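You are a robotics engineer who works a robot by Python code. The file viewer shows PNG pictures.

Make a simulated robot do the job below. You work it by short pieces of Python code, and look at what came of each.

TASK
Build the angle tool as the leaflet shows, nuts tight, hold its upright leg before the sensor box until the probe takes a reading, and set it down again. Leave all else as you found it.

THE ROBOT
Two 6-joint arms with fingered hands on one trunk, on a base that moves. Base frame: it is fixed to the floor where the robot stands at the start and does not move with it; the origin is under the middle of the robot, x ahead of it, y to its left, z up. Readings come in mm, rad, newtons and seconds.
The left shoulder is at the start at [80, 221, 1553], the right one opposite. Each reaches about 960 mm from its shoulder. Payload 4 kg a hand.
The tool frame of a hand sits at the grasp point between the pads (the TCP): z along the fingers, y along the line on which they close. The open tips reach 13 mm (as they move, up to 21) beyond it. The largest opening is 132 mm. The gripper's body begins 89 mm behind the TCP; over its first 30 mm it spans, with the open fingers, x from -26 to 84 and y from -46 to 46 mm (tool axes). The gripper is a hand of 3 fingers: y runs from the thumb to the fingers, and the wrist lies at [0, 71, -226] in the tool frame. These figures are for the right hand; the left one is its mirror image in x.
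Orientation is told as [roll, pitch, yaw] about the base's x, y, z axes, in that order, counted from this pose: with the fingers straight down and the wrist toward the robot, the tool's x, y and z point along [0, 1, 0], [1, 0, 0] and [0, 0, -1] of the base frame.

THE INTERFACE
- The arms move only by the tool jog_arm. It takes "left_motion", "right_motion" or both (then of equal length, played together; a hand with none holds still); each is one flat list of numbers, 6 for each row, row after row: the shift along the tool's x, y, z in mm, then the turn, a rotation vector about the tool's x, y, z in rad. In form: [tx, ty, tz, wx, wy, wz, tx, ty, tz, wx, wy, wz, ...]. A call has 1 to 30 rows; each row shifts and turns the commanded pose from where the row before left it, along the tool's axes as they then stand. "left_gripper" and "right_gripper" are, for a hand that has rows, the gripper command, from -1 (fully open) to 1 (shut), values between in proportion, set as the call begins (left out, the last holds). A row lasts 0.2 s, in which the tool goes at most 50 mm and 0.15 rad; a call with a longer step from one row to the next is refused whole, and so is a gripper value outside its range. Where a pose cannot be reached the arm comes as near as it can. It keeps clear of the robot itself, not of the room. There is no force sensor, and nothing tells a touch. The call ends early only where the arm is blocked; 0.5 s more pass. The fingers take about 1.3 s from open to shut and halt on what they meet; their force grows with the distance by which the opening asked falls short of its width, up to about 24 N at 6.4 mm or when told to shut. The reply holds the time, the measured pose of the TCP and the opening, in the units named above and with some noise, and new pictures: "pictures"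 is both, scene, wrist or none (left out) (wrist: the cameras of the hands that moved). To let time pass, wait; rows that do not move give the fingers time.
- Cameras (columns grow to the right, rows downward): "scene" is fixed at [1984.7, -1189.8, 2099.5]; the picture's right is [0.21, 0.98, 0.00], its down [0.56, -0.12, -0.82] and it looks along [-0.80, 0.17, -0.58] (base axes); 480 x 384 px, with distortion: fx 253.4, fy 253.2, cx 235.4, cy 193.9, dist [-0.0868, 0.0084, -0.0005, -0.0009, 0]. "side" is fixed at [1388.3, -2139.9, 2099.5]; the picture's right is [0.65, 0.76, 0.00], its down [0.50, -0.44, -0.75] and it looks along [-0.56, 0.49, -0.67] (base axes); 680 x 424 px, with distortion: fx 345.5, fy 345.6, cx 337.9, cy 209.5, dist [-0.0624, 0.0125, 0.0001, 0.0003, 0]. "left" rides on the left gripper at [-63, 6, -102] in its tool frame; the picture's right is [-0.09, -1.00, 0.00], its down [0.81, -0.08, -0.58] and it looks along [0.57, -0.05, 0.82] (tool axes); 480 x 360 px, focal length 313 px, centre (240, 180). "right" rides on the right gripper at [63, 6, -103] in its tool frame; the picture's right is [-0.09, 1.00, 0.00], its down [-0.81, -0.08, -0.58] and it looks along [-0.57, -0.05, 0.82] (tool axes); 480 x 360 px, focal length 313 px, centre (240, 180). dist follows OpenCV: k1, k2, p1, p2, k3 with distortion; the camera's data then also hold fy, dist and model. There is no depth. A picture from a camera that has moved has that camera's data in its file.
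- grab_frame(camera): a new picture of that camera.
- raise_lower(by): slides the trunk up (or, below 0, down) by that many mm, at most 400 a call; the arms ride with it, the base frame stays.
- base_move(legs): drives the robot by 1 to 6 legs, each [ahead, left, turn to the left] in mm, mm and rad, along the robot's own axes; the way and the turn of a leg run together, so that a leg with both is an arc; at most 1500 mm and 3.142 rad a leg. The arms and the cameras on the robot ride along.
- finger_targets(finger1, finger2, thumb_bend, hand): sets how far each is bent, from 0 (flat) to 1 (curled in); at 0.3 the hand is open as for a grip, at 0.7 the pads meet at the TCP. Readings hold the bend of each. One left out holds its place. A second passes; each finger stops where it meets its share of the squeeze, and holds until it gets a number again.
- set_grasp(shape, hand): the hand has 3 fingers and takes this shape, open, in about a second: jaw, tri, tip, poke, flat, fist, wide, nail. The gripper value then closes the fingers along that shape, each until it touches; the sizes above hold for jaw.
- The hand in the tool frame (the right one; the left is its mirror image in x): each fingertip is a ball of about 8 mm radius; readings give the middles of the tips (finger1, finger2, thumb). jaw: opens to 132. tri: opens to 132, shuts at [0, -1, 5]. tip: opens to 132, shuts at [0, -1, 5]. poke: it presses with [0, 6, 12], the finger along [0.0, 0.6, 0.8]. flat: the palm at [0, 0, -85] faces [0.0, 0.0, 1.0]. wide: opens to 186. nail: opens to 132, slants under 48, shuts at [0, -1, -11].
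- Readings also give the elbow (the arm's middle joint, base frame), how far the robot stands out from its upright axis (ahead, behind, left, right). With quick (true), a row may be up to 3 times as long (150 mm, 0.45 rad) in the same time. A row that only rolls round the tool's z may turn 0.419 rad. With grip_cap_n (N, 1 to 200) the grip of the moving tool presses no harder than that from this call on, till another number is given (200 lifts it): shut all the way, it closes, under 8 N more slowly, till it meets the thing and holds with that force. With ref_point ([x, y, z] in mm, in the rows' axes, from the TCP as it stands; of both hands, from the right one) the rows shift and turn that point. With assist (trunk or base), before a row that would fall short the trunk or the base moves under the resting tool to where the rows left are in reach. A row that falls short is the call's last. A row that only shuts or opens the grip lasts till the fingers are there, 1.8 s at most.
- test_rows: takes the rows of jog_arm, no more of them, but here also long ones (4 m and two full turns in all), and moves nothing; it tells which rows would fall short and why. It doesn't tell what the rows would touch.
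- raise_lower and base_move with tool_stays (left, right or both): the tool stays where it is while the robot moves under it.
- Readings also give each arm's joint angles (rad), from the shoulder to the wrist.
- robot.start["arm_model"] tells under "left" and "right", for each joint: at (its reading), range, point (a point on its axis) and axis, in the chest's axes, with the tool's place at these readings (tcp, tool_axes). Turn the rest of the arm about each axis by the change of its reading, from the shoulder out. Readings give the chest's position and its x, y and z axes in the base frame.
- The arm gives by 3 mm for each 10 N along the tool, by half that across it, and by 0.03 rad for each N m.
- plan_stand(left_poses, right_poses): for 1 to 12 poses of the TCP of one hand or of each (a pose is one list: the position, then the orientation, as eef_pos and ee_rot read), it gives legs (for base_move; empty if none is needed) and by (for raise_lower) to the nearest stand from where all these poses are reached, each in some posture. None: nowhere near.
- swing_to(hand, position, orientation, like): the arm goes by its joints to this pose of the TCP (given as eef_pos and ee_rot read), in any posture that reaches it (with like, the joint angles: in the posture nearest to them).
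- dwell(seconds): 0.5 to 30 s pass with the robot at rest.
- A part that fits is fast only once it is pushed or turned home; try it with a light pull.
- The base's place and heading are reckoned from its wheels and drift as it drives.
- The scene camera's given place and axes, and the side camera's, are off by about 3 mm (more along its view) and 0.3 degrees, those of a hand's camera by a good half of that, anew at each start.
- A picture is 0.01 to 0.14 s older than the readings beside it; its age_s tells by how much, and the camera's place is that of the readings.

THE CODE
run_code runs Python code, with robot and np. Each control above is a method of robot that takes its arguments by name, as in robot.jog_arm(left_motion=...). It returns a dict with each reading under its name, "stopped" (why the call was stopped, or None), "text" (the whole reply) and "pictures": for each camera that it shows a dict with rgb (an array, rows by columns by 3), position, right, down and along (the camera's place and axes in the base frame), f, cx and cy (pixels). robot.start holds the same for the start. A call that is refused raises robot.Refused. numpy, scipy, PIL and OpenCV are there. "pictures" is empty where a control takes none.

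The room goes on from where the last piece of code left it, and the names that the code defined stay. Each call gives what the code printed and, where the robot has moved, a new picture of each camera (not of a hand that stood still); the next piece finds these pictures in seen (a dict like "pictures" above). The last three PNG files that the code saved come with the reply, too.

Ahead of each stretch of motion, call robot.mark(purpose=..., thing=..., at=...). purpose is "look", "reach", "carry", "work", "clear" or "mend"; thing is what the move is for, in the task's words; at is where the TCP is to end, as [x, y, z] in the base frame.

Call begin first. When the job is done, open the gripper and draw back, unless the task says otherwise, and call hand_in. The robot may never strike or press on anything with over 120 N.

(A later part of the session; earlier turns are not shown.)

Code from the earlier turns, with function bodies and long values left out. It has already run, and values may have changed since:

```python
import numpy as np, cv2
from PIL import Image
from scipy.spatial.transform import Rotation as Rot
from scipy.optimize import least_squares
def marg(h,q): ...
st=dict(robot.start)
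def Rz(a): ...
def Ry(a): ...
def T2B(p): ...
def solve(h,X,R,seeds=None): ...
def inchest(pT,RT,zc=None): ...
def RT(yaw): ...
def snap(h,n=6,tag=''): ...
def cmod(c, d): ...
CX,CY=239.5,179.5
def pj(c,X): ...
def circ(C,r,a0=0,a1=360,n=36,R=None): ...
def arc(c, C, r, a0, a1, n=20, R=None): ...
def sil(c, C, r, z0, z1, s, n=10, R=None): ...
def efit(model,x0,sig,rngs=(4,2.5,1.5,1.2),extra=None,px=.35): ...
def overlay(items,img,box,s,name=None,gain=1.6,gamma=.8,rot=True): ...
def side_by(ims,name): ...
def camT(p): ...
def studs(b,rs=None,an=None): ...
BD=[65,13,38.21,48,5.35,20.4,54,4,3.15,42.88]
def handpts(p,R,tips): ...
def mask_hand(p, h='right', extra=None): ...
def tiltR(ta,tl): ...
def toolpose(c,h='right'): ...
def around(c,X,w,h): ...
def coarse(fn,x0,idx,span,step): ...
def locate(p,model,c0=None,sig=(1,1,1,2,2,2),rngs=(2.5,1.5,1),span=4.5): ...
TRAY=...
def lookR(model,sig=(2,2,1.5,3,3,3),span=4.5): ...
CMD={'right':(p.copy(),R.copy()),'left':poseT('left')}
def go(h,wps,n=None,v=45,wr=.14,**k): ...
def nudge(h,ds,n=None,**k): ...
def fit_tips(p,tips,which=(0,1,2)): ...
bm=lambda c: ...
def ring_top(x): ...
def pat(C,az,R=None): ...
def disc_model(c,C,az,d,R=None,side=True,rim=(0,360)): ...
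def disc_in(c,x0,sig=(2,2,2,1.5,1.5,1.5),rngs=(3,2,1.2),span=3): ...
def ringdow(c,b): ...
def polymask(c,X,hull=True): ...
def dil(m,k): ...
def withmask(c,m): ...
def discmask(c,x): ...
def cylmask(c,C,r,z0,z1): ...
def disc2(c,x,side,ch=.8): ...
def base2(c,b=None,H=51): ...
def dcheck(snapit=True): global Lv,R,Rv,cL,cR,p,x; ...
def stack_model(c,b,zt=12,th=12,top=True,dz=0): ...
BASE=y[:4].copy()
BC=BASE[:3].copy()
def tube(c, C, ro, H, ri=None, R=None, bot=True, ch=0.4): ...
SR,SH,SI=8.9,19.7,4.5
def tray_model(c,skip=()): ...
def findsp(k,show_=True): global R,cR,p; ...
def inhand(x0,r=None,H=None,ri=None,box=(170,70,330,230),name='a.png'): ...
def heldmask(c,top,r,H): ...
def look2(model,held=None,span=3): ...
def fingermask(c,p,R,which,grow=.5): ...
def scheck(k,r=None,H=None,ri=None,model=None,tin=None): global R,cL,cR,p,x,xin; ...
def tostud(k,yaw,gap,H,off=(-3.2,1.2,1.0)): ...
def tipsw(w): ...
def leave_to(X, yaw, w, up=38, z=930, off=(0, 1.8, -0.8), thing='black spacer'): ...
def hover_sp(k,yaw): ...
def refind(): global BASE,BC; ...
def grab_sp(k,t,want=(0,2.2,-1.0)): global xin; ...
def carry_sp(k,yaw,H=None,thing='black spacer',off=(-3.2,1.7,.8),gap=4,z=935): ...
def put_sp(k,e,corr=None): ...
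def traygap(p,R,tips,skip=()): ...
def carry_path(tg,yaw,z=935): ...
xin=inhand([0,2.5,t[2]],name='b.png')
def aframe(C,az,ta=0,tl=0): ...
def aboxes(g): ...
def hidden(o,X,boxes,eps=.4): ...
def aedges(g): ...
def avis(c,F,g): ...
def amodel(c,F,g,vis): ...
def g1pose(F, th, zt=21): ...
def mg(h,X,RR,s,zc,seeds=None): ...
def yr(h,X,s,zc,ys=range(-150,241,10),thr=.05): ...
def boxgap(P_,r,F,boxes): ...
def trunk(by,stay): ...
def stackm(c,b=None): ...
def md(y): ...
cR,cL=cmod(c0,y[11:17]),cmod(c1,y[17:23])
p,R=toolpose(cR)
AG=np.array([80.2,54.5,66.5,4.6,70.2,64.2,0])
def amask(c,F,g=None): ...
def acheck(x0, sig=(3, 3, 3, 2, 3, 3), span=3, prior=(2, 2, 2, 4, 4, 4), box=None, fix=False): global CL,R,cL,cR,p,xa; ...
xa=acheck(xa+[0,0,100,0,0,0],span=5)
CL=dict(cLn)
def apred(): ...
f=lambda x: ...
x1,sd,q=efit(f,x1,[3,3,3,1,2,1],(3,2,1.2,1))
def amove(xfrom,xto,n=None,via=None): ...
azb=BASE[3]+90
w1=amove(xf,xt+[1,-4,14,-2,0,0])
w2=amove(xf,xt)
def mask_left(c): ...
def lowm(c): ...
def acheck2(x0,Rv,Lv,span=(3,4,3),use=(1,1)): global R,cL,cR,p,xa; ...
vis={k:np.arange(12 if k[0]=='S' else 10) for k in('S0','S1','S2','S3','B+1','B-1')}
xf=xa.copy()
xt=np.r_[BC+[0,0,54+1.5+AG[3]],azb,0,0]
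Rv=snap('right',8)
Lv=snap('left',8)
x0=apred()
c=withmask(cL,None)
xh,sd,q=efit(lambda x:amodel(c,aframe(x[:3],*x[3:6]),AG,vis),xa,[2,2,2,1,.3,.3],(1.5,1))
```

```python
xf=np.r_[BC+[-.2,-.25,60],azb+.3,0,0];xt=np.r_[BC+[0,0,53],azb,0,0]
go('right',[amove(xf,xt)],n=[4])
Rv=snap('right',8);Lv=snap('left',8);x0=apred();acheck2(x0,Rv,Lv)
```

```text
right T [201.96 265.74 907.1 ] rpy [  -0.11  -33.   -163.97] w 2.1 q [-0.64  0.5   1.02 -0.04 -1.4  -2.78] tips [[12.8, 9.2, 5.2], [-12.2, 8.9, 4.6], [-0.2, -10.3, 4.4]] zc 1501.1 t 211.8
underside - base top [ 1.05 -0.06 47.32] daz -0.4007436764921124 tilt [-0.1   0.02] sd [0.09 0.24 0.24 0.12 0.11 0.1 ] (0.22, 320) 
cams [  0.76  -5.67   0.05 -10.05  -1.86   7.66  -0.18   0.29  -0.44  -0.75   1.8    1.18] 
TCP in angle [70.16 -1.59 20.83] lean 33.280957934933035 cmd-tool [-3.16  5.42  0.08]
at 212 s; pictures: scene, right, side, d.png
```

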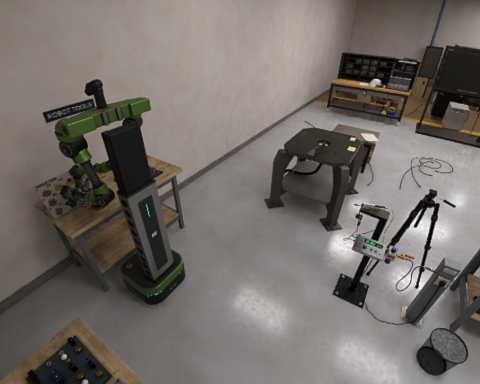

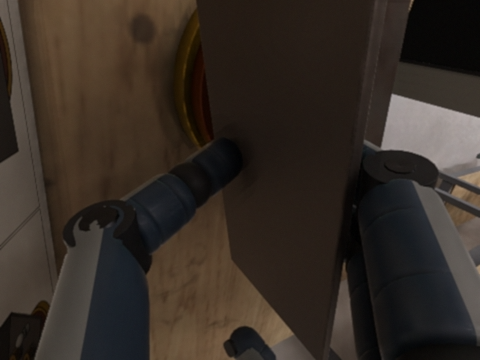

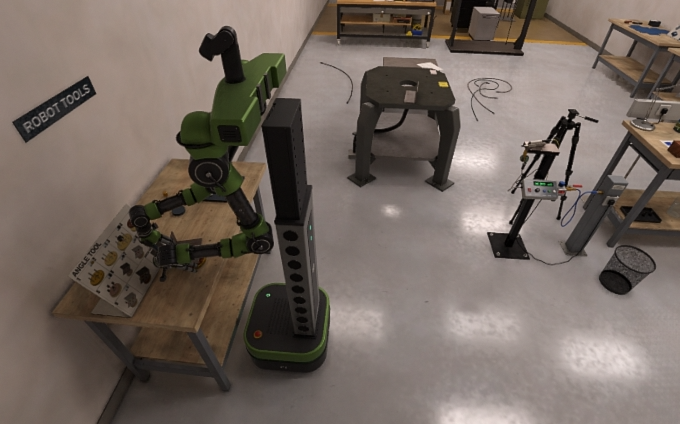

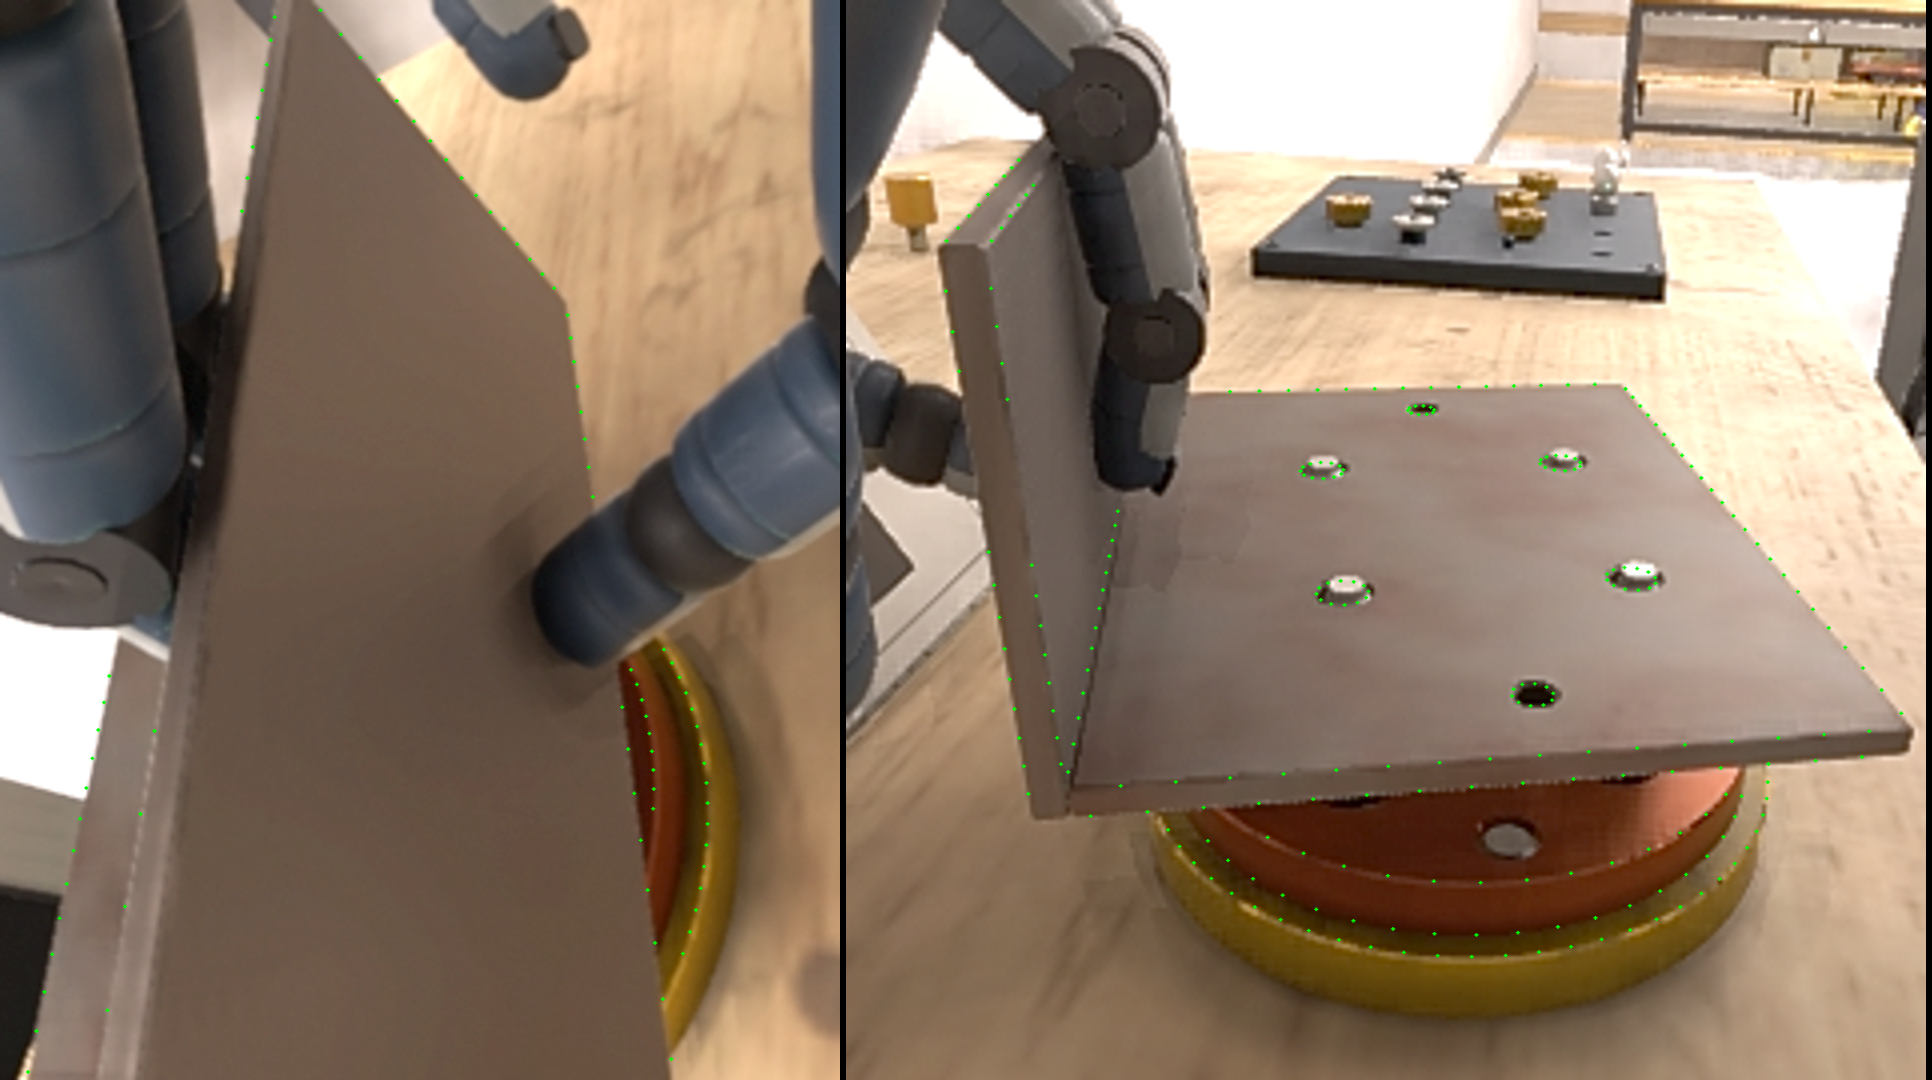

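```python
nudge('right',[[-.4,0,-15.8]],n=[4])
Rv=snap('right',8);Lv=snap('left',8);x0=apred();acheck2(x0,Rv,Lv)
```

```text
right T [203.78 266.9  891.3 ] rpy [  -0.23  -33.12 -163.97] w 2.5 q [-0.64  0.52  0.95 -0.04 -1.35 -2.77] tips [[12.8, 9.2, 5.2], [-12.2, 8.9, 4.6], [-0.2, -10.3, 4.4]] zc 1501.2 t 213.0
underside - base top [ 0.99 -0.34 32.53] daz -0.047041464848120995 tilt [0.64 0.06] sd [0.11 0.33 0.33 0.12 0.12 0.11] (0.2, 265) 
cams [ -0.86   0.01   3.97  30.12 -15.16   9.29   0.19  -0.2    0.06   1.49  -0.72  -0.68] 
TCP in angle [70.62  0.76 22.43] lean 32.275134850359834 cmd-tool [-3.53  2.86 -1.63]
at 213 s; pictures: scene, right, side, d.png
```

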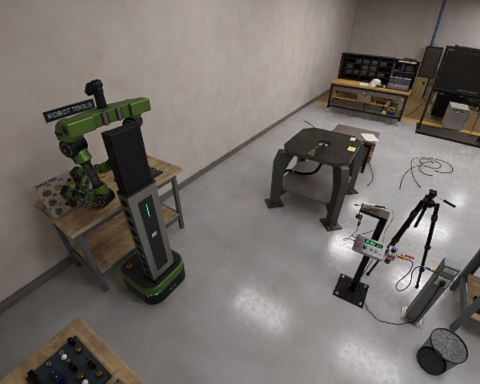

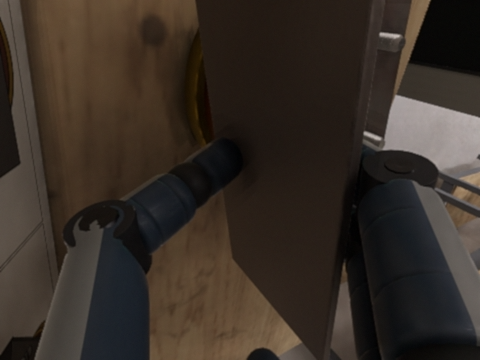

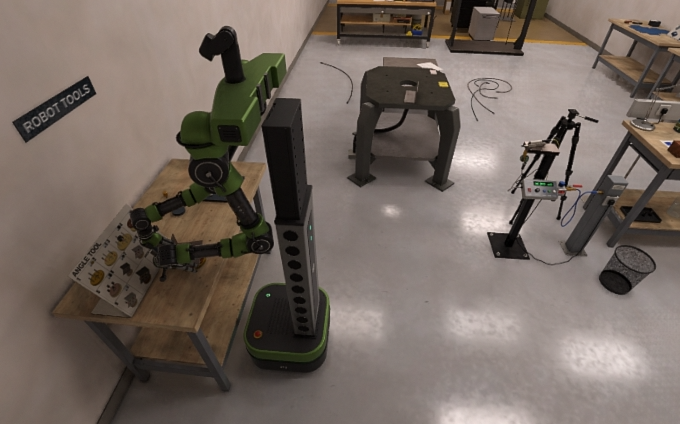

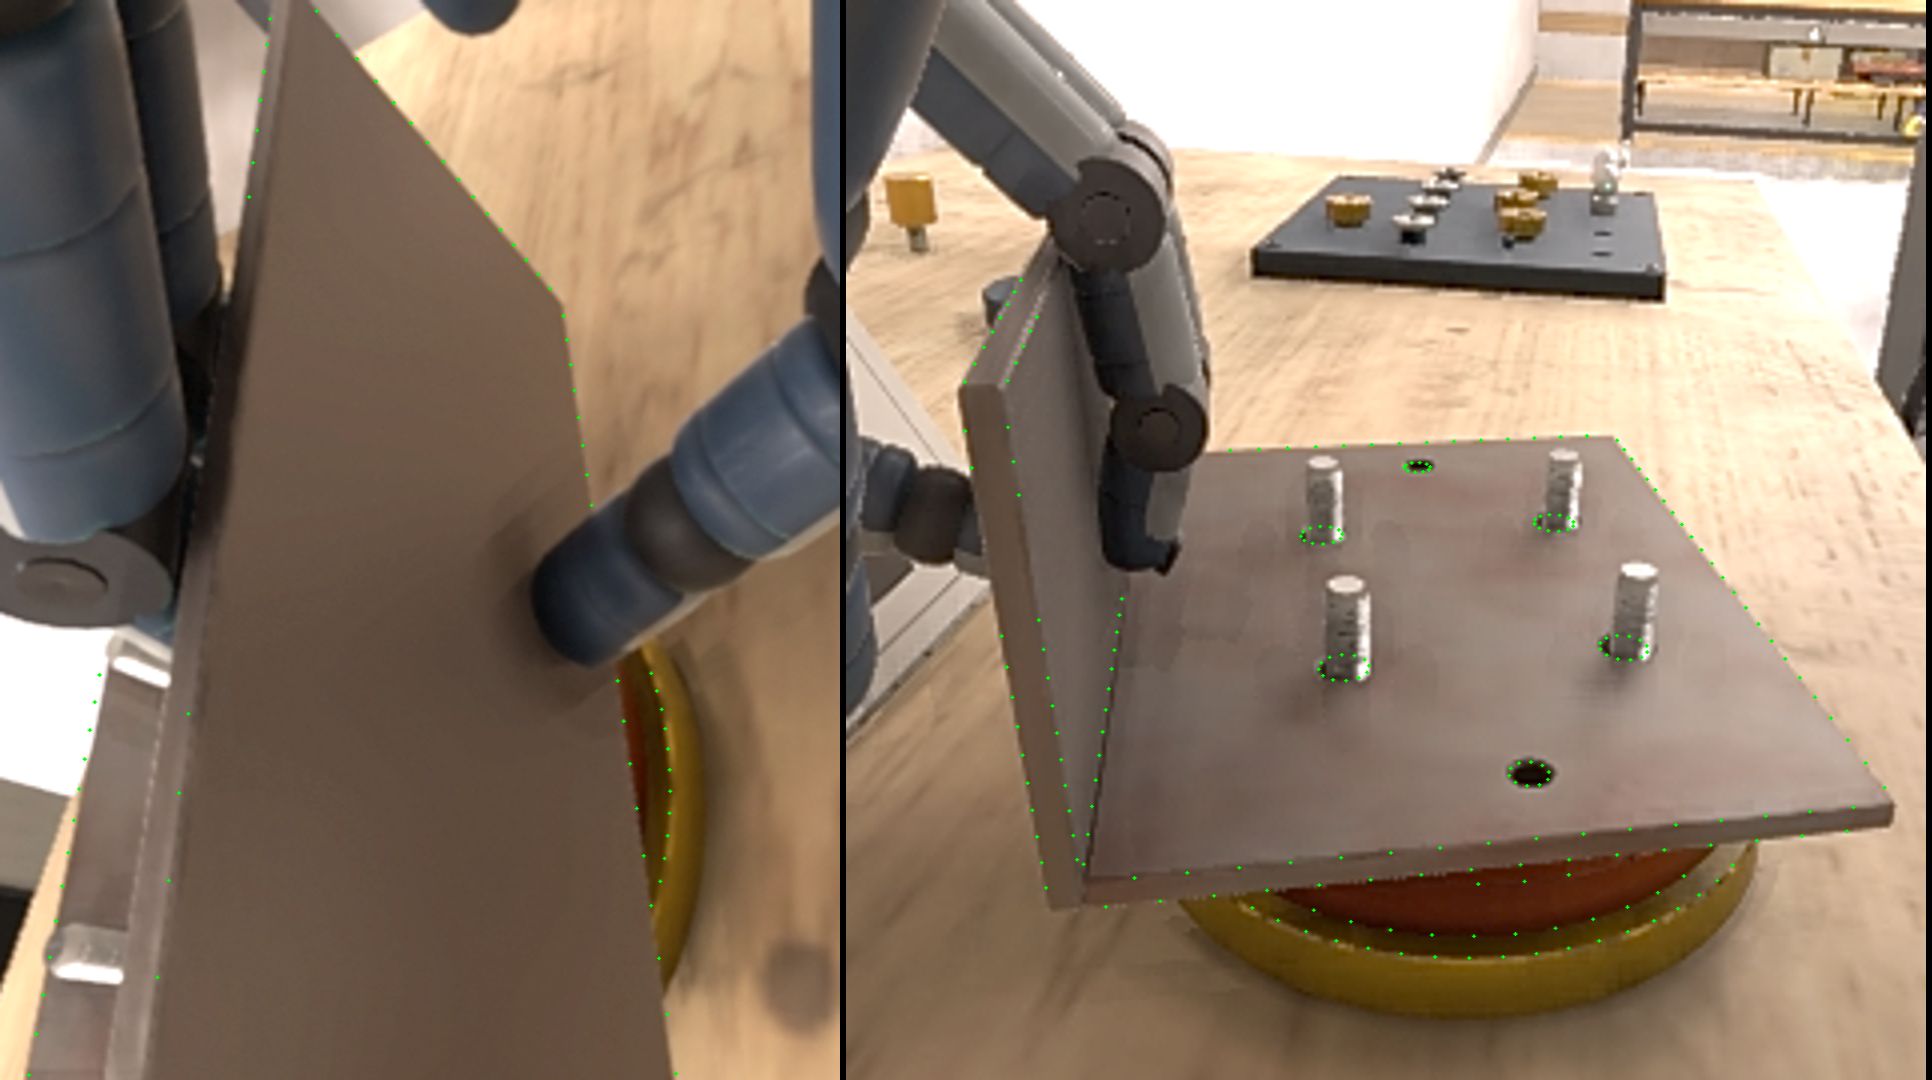

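```python
robot.mark(purpose='clear',thing='angle',at=list(T2B(CMD['right'][0]+[0,0,80])))
nudge('right',[[0,0,-1.2]],n=[1],w=26,cap=200,hold=1)
def yr(h,X,zc,ys=range(40,231,5),thr=.04,Q=np.eye(3)):
    o=''
    for y_ in ys:
        Xc,Rc=inchest(np.array(X,float),Q@RT(y_),zc);q=solve(h,Xc,Rc,seeds=[(-.5,-2.2),(-.6,-1.)]);o+='#' if (q is not None and marg(h,q)>thr and q[3]>.25 and q[6]<.5) else '.'
    return o
S=studs(BASE);print(' '*15+''.join('%-4d'%y_ for y_ in range(40,231,20)))
for zc in (1500,1540,1570,1600):
    print(zc,'left',round(marg('left',solve('left',*inchest(*CMD['left'],zc),seeds=[(.8,2.6)])),2))
    for nm,X in(('rear0 low',S[0]+[0,0,55]),('rear0 hi',S[0]+[0,0,78]),('rear1 low',S[1]+[0,0,55]),('front2',S[2]+[0,0,60]),('front3',S[3]+[0,0,60]),('w4',[204,-393,852]),('nut3',[143,-379,852]),('w1',[205,-225,852]),('nut1',[147,-248,853]),('mid',[130,20,930])):
        print('   %-11s'%nm,yr('right',X,zc))
```

```text
right T [200.82 266.15 890.4 ] rpy [  -0.06  -33.23 -163.91] w 25.6 q [-0.64  0.52  0.94 -0.04 -1.35 -2.77] tips [[11.6, 19.1, 4.6], [-12.3, 19.9, 4.9], [0.1, -21.9, 4.2]] zc 1500.8 t 214.0
               40  60  80  100 120 140 160 180 200 220 
1500 left 0.13
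   rear0 low   ............#######################....
   rear0 hi    ..............#####################....
   rear1 low   .............#######################...
   front2      ...............######################..
   front3      ..............#####################....
   w4          ###################....................
   nut3        ##################.....................
   w1          ######################.................
   nut1        #####################..................
   mid         ...........##################..........
1540 left 0.21
   rear0 low   .........##########################....
   rear0 hi    ...........########################....
   rear1 low   ........############################...
   front2      ............#########################..
   front3      ............#######################....
   w4          ###################....................
   nut3        ##################.....................
   w1          ######################.................
   nut1        #####################..................
   mid         .........#####################.........
1570 left 0.28
   rear0 low   ..#################################....
   rear0 hi    ........###########################....
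   rear1 low   ####################################...
   front2      .........############################..
   front3      .........##########################....
   w4          ..#################....................
   nut3        ##################.....................
   w1          #######################................
   nut1        #####################..................
   mid         .......#######################.........
1600 left 0.35
   rear0 low   ###################################....
   rear0 hi    ###################################....
   rear1 low   .......#############################...
   front2      #####################################..
   front3      ...#################################...
   w4          .......############....................
   nut3        ###################....................
   w1          #######################................
   nut1        #####################..................
   mid         ......########################.........
at 214 s; pictures: scene, right, side
```

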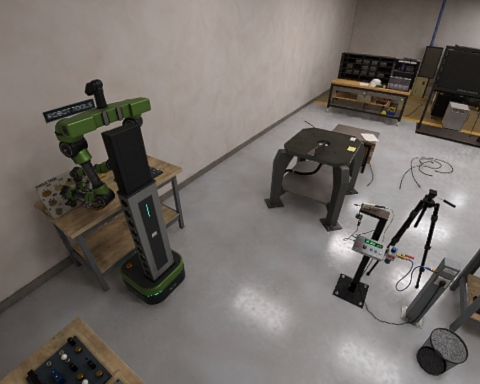

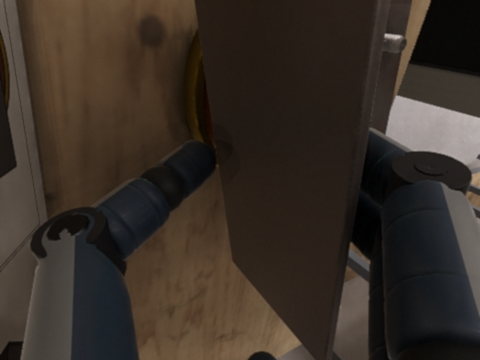

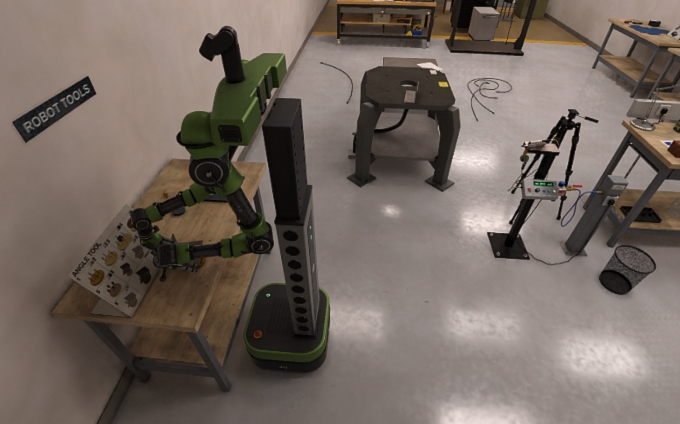

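```python
trunk(76,'left')
WR=11.7;WT=3.5
p0,R0_=CMD['right'];X=TRAY['w1'][0];tg=X+[0,0,18]-RT(112)@[0,1.5,0]+[-1,3,0]
robot.mark(purpose='reach',thing='washer',at=list(T2B(X+[0,0,2])))
u=np.array([np.cos(np.radians(azb-90)),np.sin(np.radians(azb-90)),0])
Rm=lambda th,y_:Rz(np.radians(azb))@Ry(np.radians(th))@Rz(np.radians(y_-azb-180))@RT(180)
go('right',[(p0+u*40+[0,0,8],Rm(28,190)),(p0+u*130+[-10,0,4],Rm(18,170)),([212,-120,920],Rm(3,124)),(tg+[0,14,18],113),(tg,112)],w=31,wr=.145)
Lv=snap('left',8);Rv=snap('right');cR=camT(Rv)
side_by([overlay(tray_model(cR),Rv,(60,0,420,300),3,gain=1.8),overlay([],Lv,(130,60,400,300),4,gain=1.3,gamma=.8)],'a.png')
```

```text
time: 215.8
left T [118.25 368.86 921.2 ] rpy [ 26.93   0.11 179.93] w 131.9 q [ 0.32 -0.34  1.77  0.73 -0.94  2.69] tips [[-11.8, 74.0, 5.2], [11.8, 74.1, 5.1], [0.1, -75.2, 3.1]] zc 1576.5 t 215.8
  cmd-read [-0.81 -2.42  1.5 ]
right T [201.34 264.81 963.9 ] rpy [  -0.06  -33.23 -163.91] w 26.5 q [-0.64  0.52  0.94 -0.04 -1.35 -2.77] tips [[11.7, 19.5, 4.5], [-12.3, 21.1, 4.9], [0.1, -21.9, 4.2]] zc 1576.5 t 215.8
  cmd-read [-2.46  2.3   2.11]
right T [ 205.6  -223.22  869.1 ] rpy [ -0.34  -0.06 111.98] w 31.3 q [ 0.29  0.03  1.33 -0.64 -0.98 -1.98] tips [[12.1, 22.9, 5.6], [-11.5, 23.1, 5.1], [-0.5, -23.2, 3.9]] zc 1575.8 t 219.8
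at 220 s; pictures: scene, right, side
```

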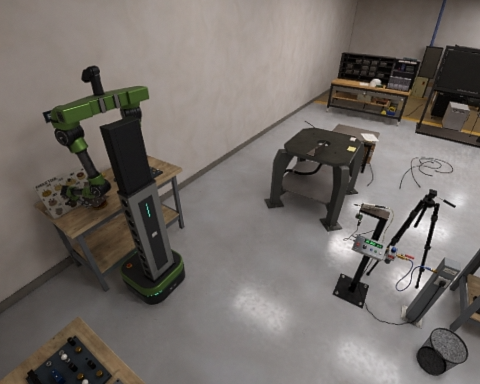

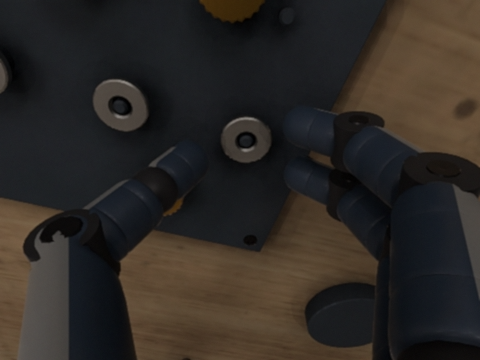

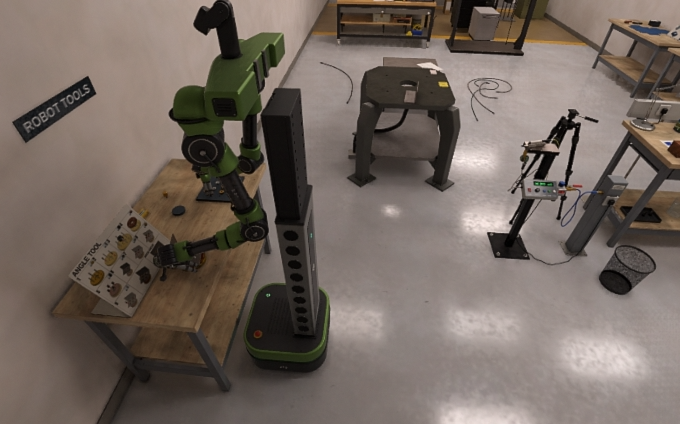

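```python
def washer(c,T_,r=None,t=None,R=None,ri=4.3,side=True):   # T_: top centre
    r=r or WR;t=t or WT;R_=np.eye(3) if R is None else R;T_=np.array(T_,float);n=R_[:,2]
    o=[arc(c,T_-n*.3,r-.2,110,250,14,R),arc(c,T_-n*.7,ri,120,240,7,R)]
    if side:o+=[arc(c,T_-n*(t-.5),r-.1,-80,80,14,R)]
    return [(c,X) for X in o]
Rv['cam']=cR;Rv['mask']=mask_hand(Rv);cR=locate(Rv,tray_model,sig=(3,3,2,3,3,3),span=6)
f=lambda x:washer(cR,[x[0],x[1],849.4],x[2],x[3]);x,sd,q=efit(f,list(TRAY['w1'][0][:2])+[11.8,3.5],[1,1,.5,1.5],(2,1.2,1));p,R=toolpose(cR)
print(x,sd,q,'top in tool',R.T@(np.r_[x[:2],849.4]-p),'cmd-tool',CMD['right'][0]-p)
im1=overlay(f(x)+tray_model(cR,('w1',)),Rv,(70,0,300,190),5,gain=1.8)
# the assembly in the left picture
def asm(c,b=None,dz=0,skip=()):
    b=BASE if b is None else b;C=np.array(b[:3]);F=aframe(C+[0,0,ZP+dz]+[AOF[0],AOF[1],0],b[3]+90+AOF[2]);vis=avis(c,F,AG)
    vis={k:v for k,v in vis.items() if k[0]!='S' and k not in('L1',)+tuple(skip)};o=amodel(c,F,AG,vis)
    for k,s_ in enumerate(studs(b)):
        if k not in NUTON:
            z0=ZP+(6 if k in WON else 2.5);o+=[(c,X) for X in(sil(c,s_,BD[7],z0,52,1,7),sil(c,s_,BD[7],z0,52,-1,7),arc(c,s_+[0,0,54],BD[8],130,230,5))]
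    if c['h']=='left':o+=[(c,arc(c,C,65,-55,50,24)),(c,arc(c,C+[0,0,.2],60,-50,45,20)),(c,arc(c,C-[0,0,12.4],65,-70,70,24))]
    return o
ZP=36.8;AOF=np.zeros(3);NUTON=set();WON=set()
c1=withmask(dict(CL,img=Lv),mask_left(CL))
def md(y):
    global AOF;AOF=y[7:10];return asm(cmod(c1,y[:6]),None,y[6])
d=coarse(md,np.zeros(10),(0,1,2),(3,3,2),(1,1,1));y,sd,q=efit(md,d,[2,2,2,3,3,3,.7,.4,.4,.3],(2.5,1.5,1));print(y,sd,q);it=md(y)
side_by([im1,overlay(it,c1['img'],(140,60,410,290),4,gain=1.3)],'e.png')
```

```text
locate [-1.67 -1.34 -0.57  0.94 -2.5  -1.92] (0.23, 73)
[ 205.44 -224.7    11.67    1.27] [0.08 0.06 0.07 0.37] (0.16, 34) top in tool [-0.2  -0.3  18.45] cmd-tool [-0.48  1.28 -0.25]
[-1.69 -1.39  0.01  0.21  6.04 -0.16  0.55  0.7  -0.08  0.25] [0.35 0.17 0.21 0.73 1.38 0.97 0.14 0.08 0.18 0.09] (0.21, 321)
at 220 s; pictures: none, as the robot has not moved
```

```python
def side_by(ims,name):
    H=max(i.shape[0] for i in ims);im=Image.fromarray(np.hstack([np.pad(i,((0,H-i.shape[0]),(0,6),(0,0))) for i in ims]))
    if max(im.size)>1980: k=1980/max(im.size);im=im.resize((int(im.width*k),int(im.height*k)),Image.LANCZOS)
    im.save(name)
side_by([im1,overlay(it,c1['img'],(140,60,410,290),4,gain=1.3)],'a.png')
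```

```text
at 220 s; pictures: a.png
```

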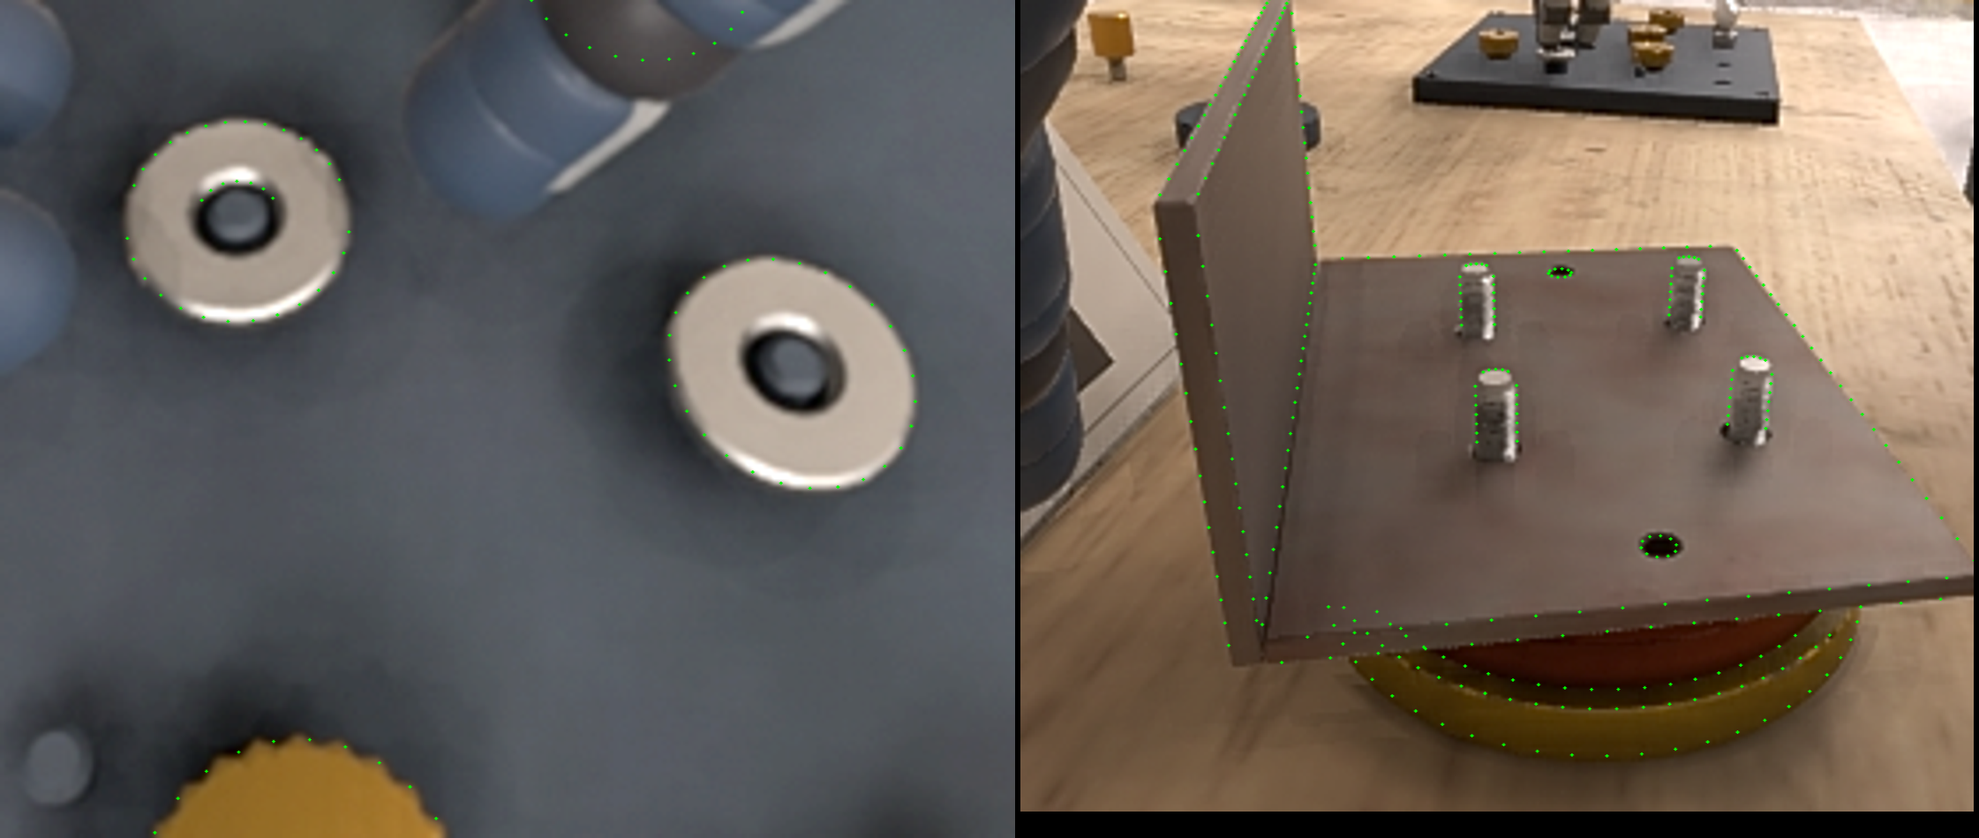

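```python
CL=dict(cmod(c1,y[:6]),img=Lv);ZP=37.2;AOF=y[7:10].copy();WR=11.7;WT=3.0
def findw(k,show_=True,span=3):
    global cR,p,R
    cR=lookR(tray_model,span=span);X=TRAY[k][0];f=lambda x:[(cR,circ([x[0],x[1],X[2]-.3],TRAY[k][1],n=32))]
    x0=coarse(f,X[:2],(0,1),(2.25,2.25),(.75,.75));x,sd,q=efit(f,x0,[1,1],(1.5,1.2,1));p,R=toolpose(cR);t=R.T@(np.r_[x,X[2]]-p)
    print(k,x,q,'top in tool',t,'cmd-tool',CMD['right'][0]-p)
    if show_: overlay(tray_model(cR),cR['img'],(120,40,380,250),4,'a.png',gain=2)
    return t
def inhand_w(x0,name='b.png'):
    Rv=snap('right');c=camT(Rv);p,R=toolpose(c);c=withmask(c,fingermask(c,p,R,[0],0))
    def f(x):
        Rr=tiltR(x[3],x[4]);T_=p+R@x[:3];return [(c,circ(T_-Rr@[0,0,.3],WR-.1,n=32,R=Rr)),(c,arc(c,T_-Rr@[0,0,.7],4.3,120,240,7,Rr))]
    x0=coarse(f,np.r_[x0,0,0],(0,1),(2.25,2.25),(.75,.75));x,sd,q=efit(f,x0,[1.5,1.5,.7,4,4],(1.5,1.2,1));print('top in tool',x[:3],'tilt',x[3:],q)
    overlay(f(x),c['img'],(170,70,330,230),5,name,gain=1.6);return x
def grab_w(k,t,want=(0,1.5,3.0)):
    global xin
    d=R@(t-np.array(want));nudge('right',[d*[1,1,.4],d],n=[1,1],quiet=True)
    t=findw(k,False)
    if np.abs(t-want).max()>1.8:
        d=R@(t-np.array(want));nudge('right',[d],n=[1],quiet=True);t=findw(k,False)
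    nudge('right',[[0,0,0]],n=[1],w=0,cap=8,hold=2)
    xin=inhand_w([0,1.5,t[2]]);TRAY.pop(k)
t=R.T@(np.r_[x[:2],849.4]-p);grab_w('w1',t)
```

```text
locate [-2.26 -1.14 -1.34 -0.79 -1.67 -0.66] (0.18, 66)
w1 [ 205.19 -224.71] (0.14, 30) top in tool [0.3  2.82 3.98] cmd-tool [-1.    2.4  -1.43]
right T [ 208.48 -226.72  854.9 ] rpy [ -0.23   0.17 112.15] w 15.4 q [ 0.3   0.05  1.26 -0.66 -0.94 -1.96] tips [[12.1, 14.5, 5.3], [-11.6, 14.6, 4.8], [0.2, -15.3, 3.3]] zc 1576.4 t 222.3
top in tool [1.5  1.11 4.21] tilt [ 1.55 -4.97] (0.19, 25)
at 222 s; pictures: scene, right, side, b.png
```

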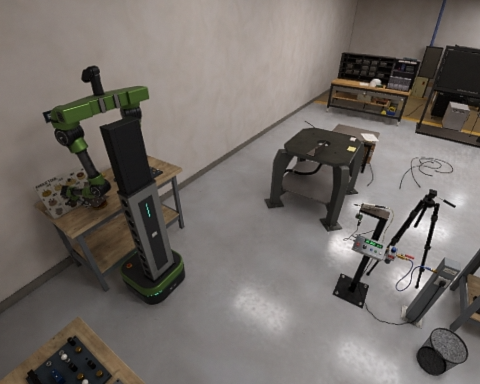

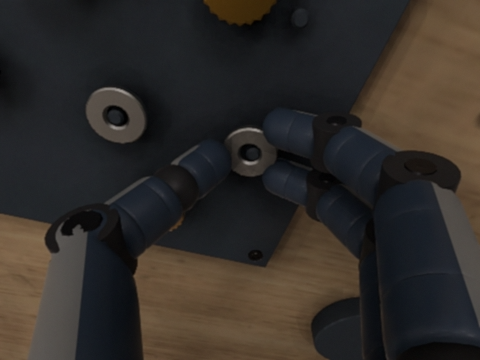

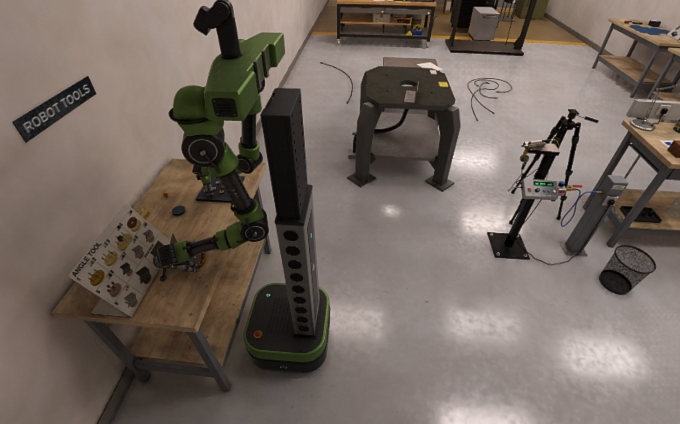

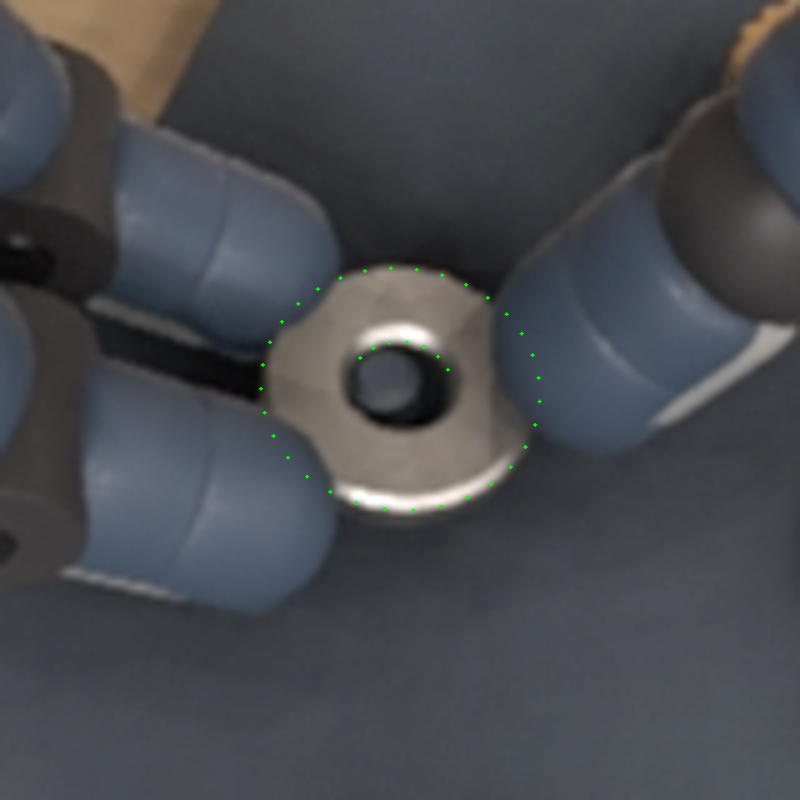

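```python
robot.mark(purpose='carry',thing='washer',at=list(T2B(studs(BASE)[0]+[0,0,52])))
d=R@[0,1,0];nudge('right',[d+[0,0,1],d+[0,0,7],d+[0,0,20]],n=[1,1,1]);xin=inhand_w(xin[:3])
```

```text
right T [ 207.69 -225.81  872.8 ] rpy [ -0.29   0.17 112.1 ] w 11.2 q [ 0.3   0.03  1.34 -0.64 -0.99 -2.  ] tips [[12.5, 10.9, 4.3], [-12.5, 10.0, 4.1], [-0.4, -12.2, 2.9]] zc 1576.3 t 223.4
top in tool [ 1.95 -1.57  3.99] tilt [ 4.44 -4.98] (0.28, 18)
at 223 s; pictures: scene, right, side, b.png
```

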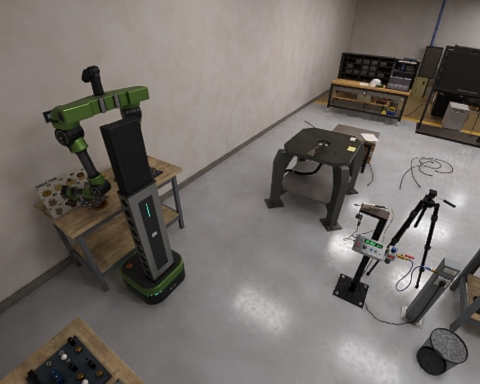

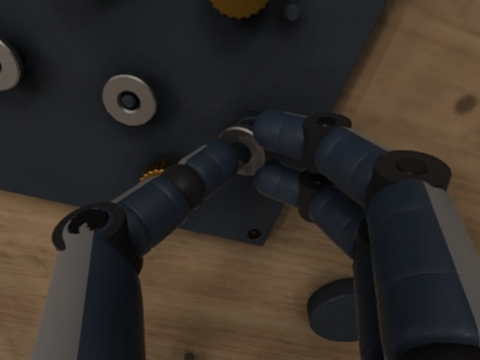

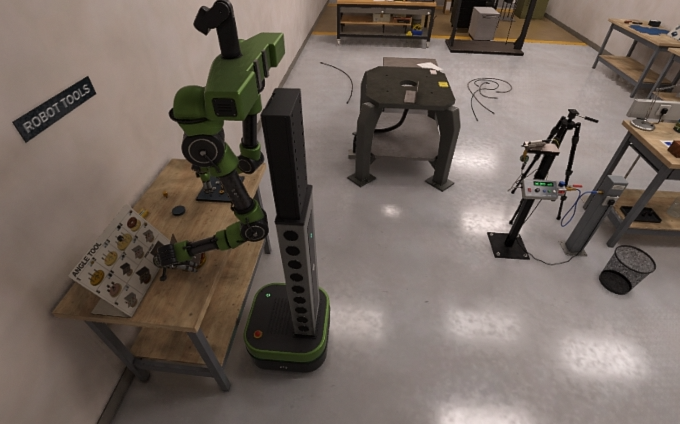

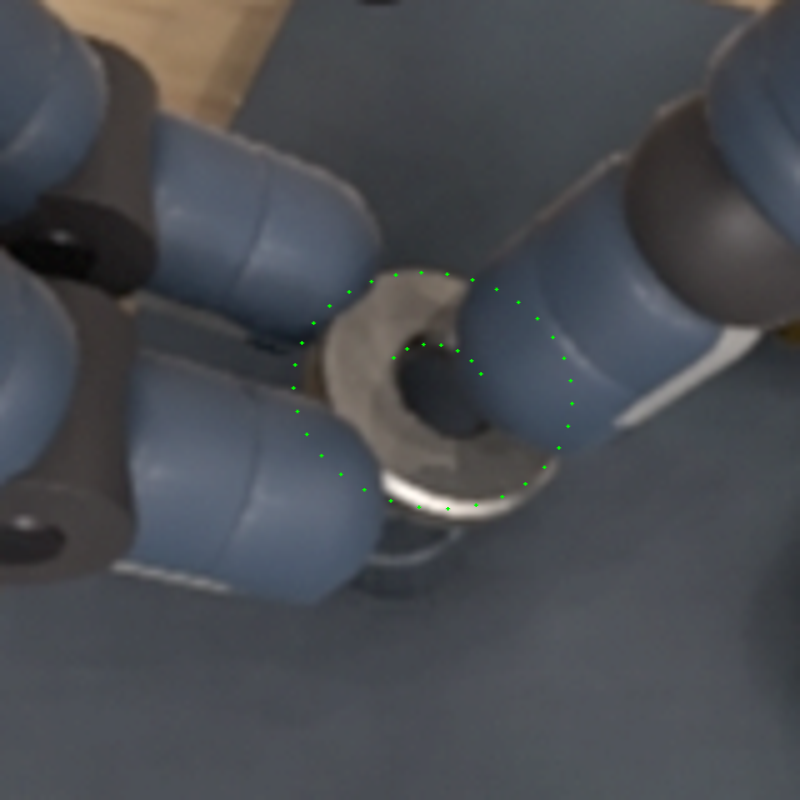

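```python
robot.mark(purpose='mend',thing='washer',at=list(T2B([205,-225,856])))
Rv=snap('right',8);Lv=snap('left',8);Rv['mask']=mask_hand(Rv);cR=locate(Rv,tray_model,sig=(2,2,1.5,3,3,3),span=3);p,R=toolpose(cR);Rv['mask']=None
tp=fit_tips(Rv,np.array(st['right_fingertips']));print(tp,p,CMD['right'][0]-p)
c=withmask(cR,fingermask(cR,p,R,[0,2],0.2))
def f(x):
    Rr=R@Rot.from_rotvec(np.radians([x[3],x[4],0])).as_matrix()@np.diag([1,-1,-1]);T_=p+R@x[:3]
    return [(c,circ(T_-Rr@[0,0,.3],WR-.1,n=40,R=Rr)),(c,arc(c,T_-Rr@[0,0,.5],4.4,110,250,9,Rr)),(c,arc(c,T_-Rr@[0,0,.3],4.6,-70,70,9,Rr))]
x0=coarse(f,np.array([0,-4,7,-20,0.]),(0,1,2,3),(2,3,3,25),(1,1,1.5,5));x,sd,q=efit(f,x0,[1.5,1.5,1.5,8,5],(1.5,1.2,1));print(x0,x,sd,q)
side_by([overlay(f(x),c['img'],(195,100,305,200),9,gain=1.9),overlay([],Lv,around(CL,p,28,25),18,gain=1.3)],'a.png')
```

```text
locate [-1.65 -0.34 -0.37 -0.84 -1.92  6.35] (0.16, 49)
[[ 12.    11.09   3.12]
 [-12.    10.08   3.21]
 [  0.   -11.2    2.03]] [ 206.45 -226.67  872.74] [-1.32  2.78 -0.59]
[ -1.  -2.  10. -45.   0.] [ -0.16  -1.87   8.91 -44.08   2.64] [0.39 0.09 0.69 1.   0.83] (0.17, 28)
at 223 s; pictures: a.png
```

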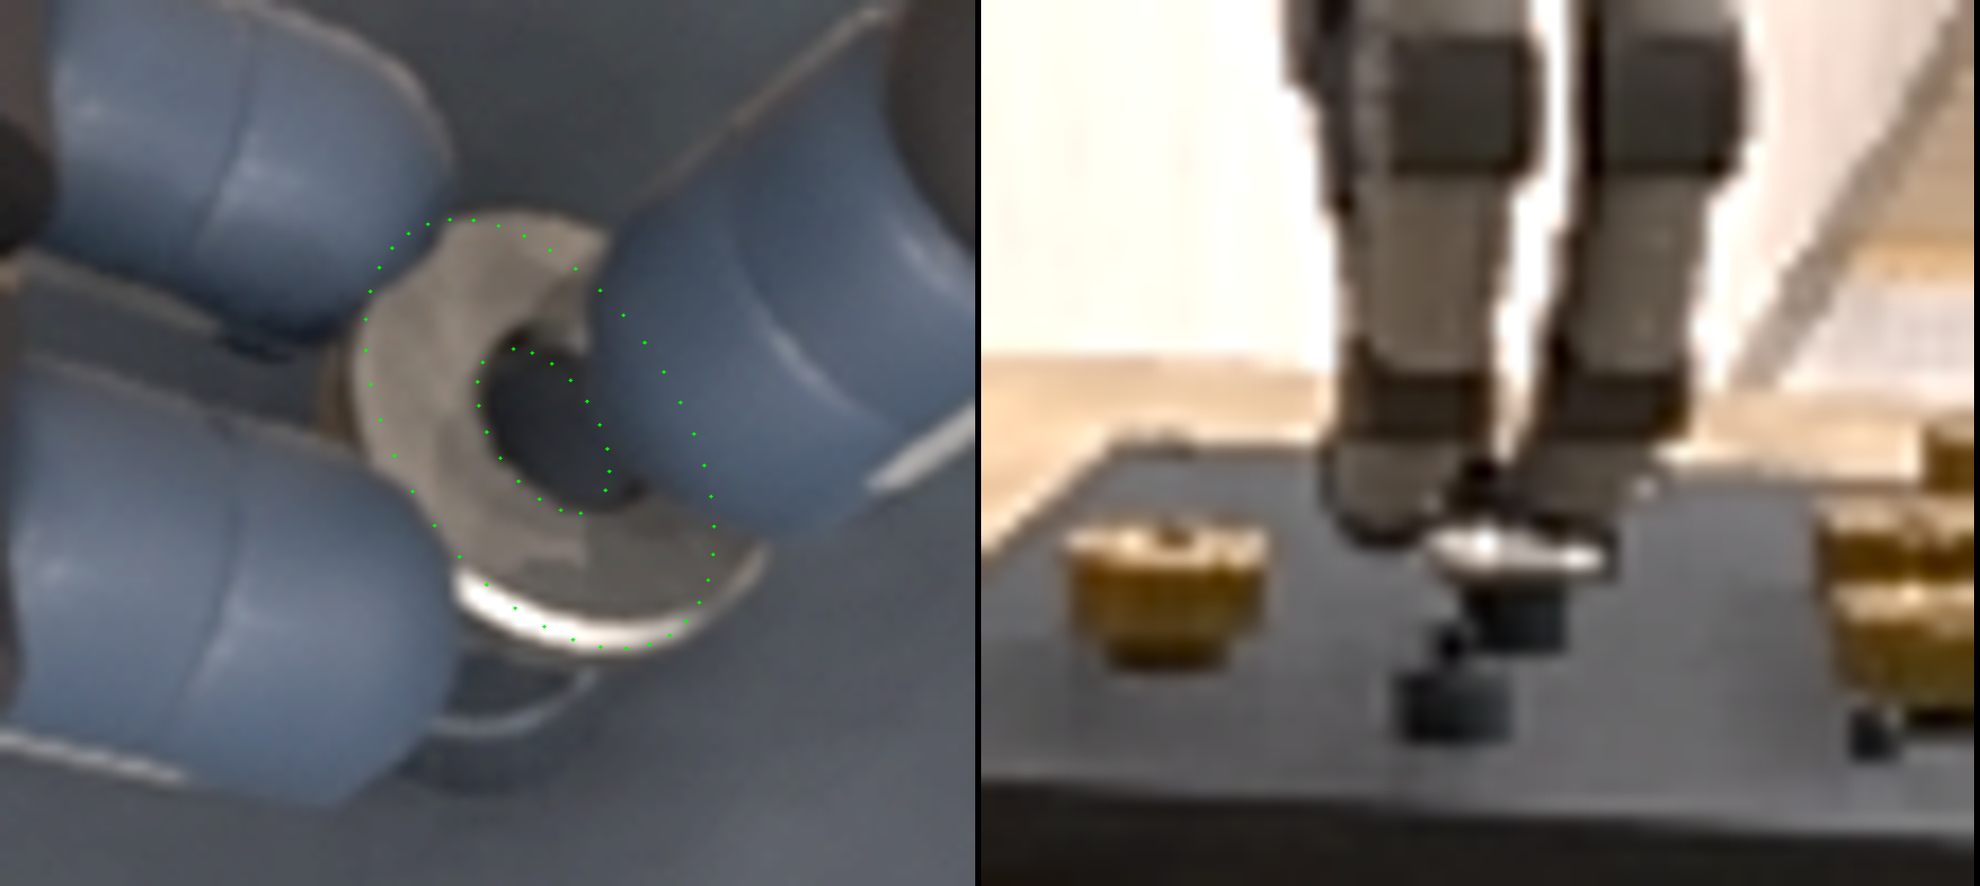

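```python
k_=9*1980/2004
def px(P): P=np.array(P,float);return np.c_[305-P[:,0]/k_-.5,200-P[:,1]/k_-.5]
far=px([(445,230),(480,214),(520,210),(560,217),(600,233),(352,350),(352,400),(372,465)]);near=px([(462,600),(500,626),(540,642),(610,655),(690,630),(735,597),(765,555)]);hole=px([(480,400),(495,350),(490,435),(510,465),(560,503),(620,508)])
def wR(x): return R@Rot.from_rotvec(np.radians([x[3],x[4],0])).as_matrix()@np.diag([1,-1,-1])
def res(x):
    Rr=wR(x);T_=p+R@x[:3];o=[]
    for U,dz,r_ in((far,.4,WR-.1),(near,.8,WR),(hole,.3,4.7)):
        Q=pj(cR,circ(T_-Rr@[0,0,dz],r_,n=720,R=Rr));o+=[np.linalg.norm(Q-u,axis=1).min() for u in U]
    return np.r_[o,(x[0]-0)/2]
so=least_squares(res,[0,-2,7,-22,0],diff_step=.02,x_scale=[1,1,1,5,5]);print(so.x,np.abs(so.fun).mean());xw=so.x
im0=overlay([(cR,circ(p+R@xw[:3],WR,n=40,R=wR(xw))),(cR,circ(p+R@xw[:3],4.7,n=20,R=wR(xw)))],Rv,(195,100,305,200),8,gain=1.9)
nudge('right',[[0,2,8],[-2,10,26]],n=[1,1]);Rv2=snap('right',8)
side_by([im0,overlay([],Rv2,(195,100,305,200),8,gain=1.9)],'a.png')
```

```text
[  0.19  -2.83   7.67 -28.06  -2.9 ] 0.2641388570322796
right T [ 206.26 -215.36  900.8 ] rpy [ -0.29   0.17 112.1 ] w 10.9 q [ 0.27  0.    1.46 -0.61 -1.07 -2.04] tips [[12.5, 10.9, 4.3], [-12.5, 10.0, 4.1], [-0.4, -12.2, 2.9]] zc 1576.3 t 224.3
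at 224 s; pictures: scene, right, side, a.png
```

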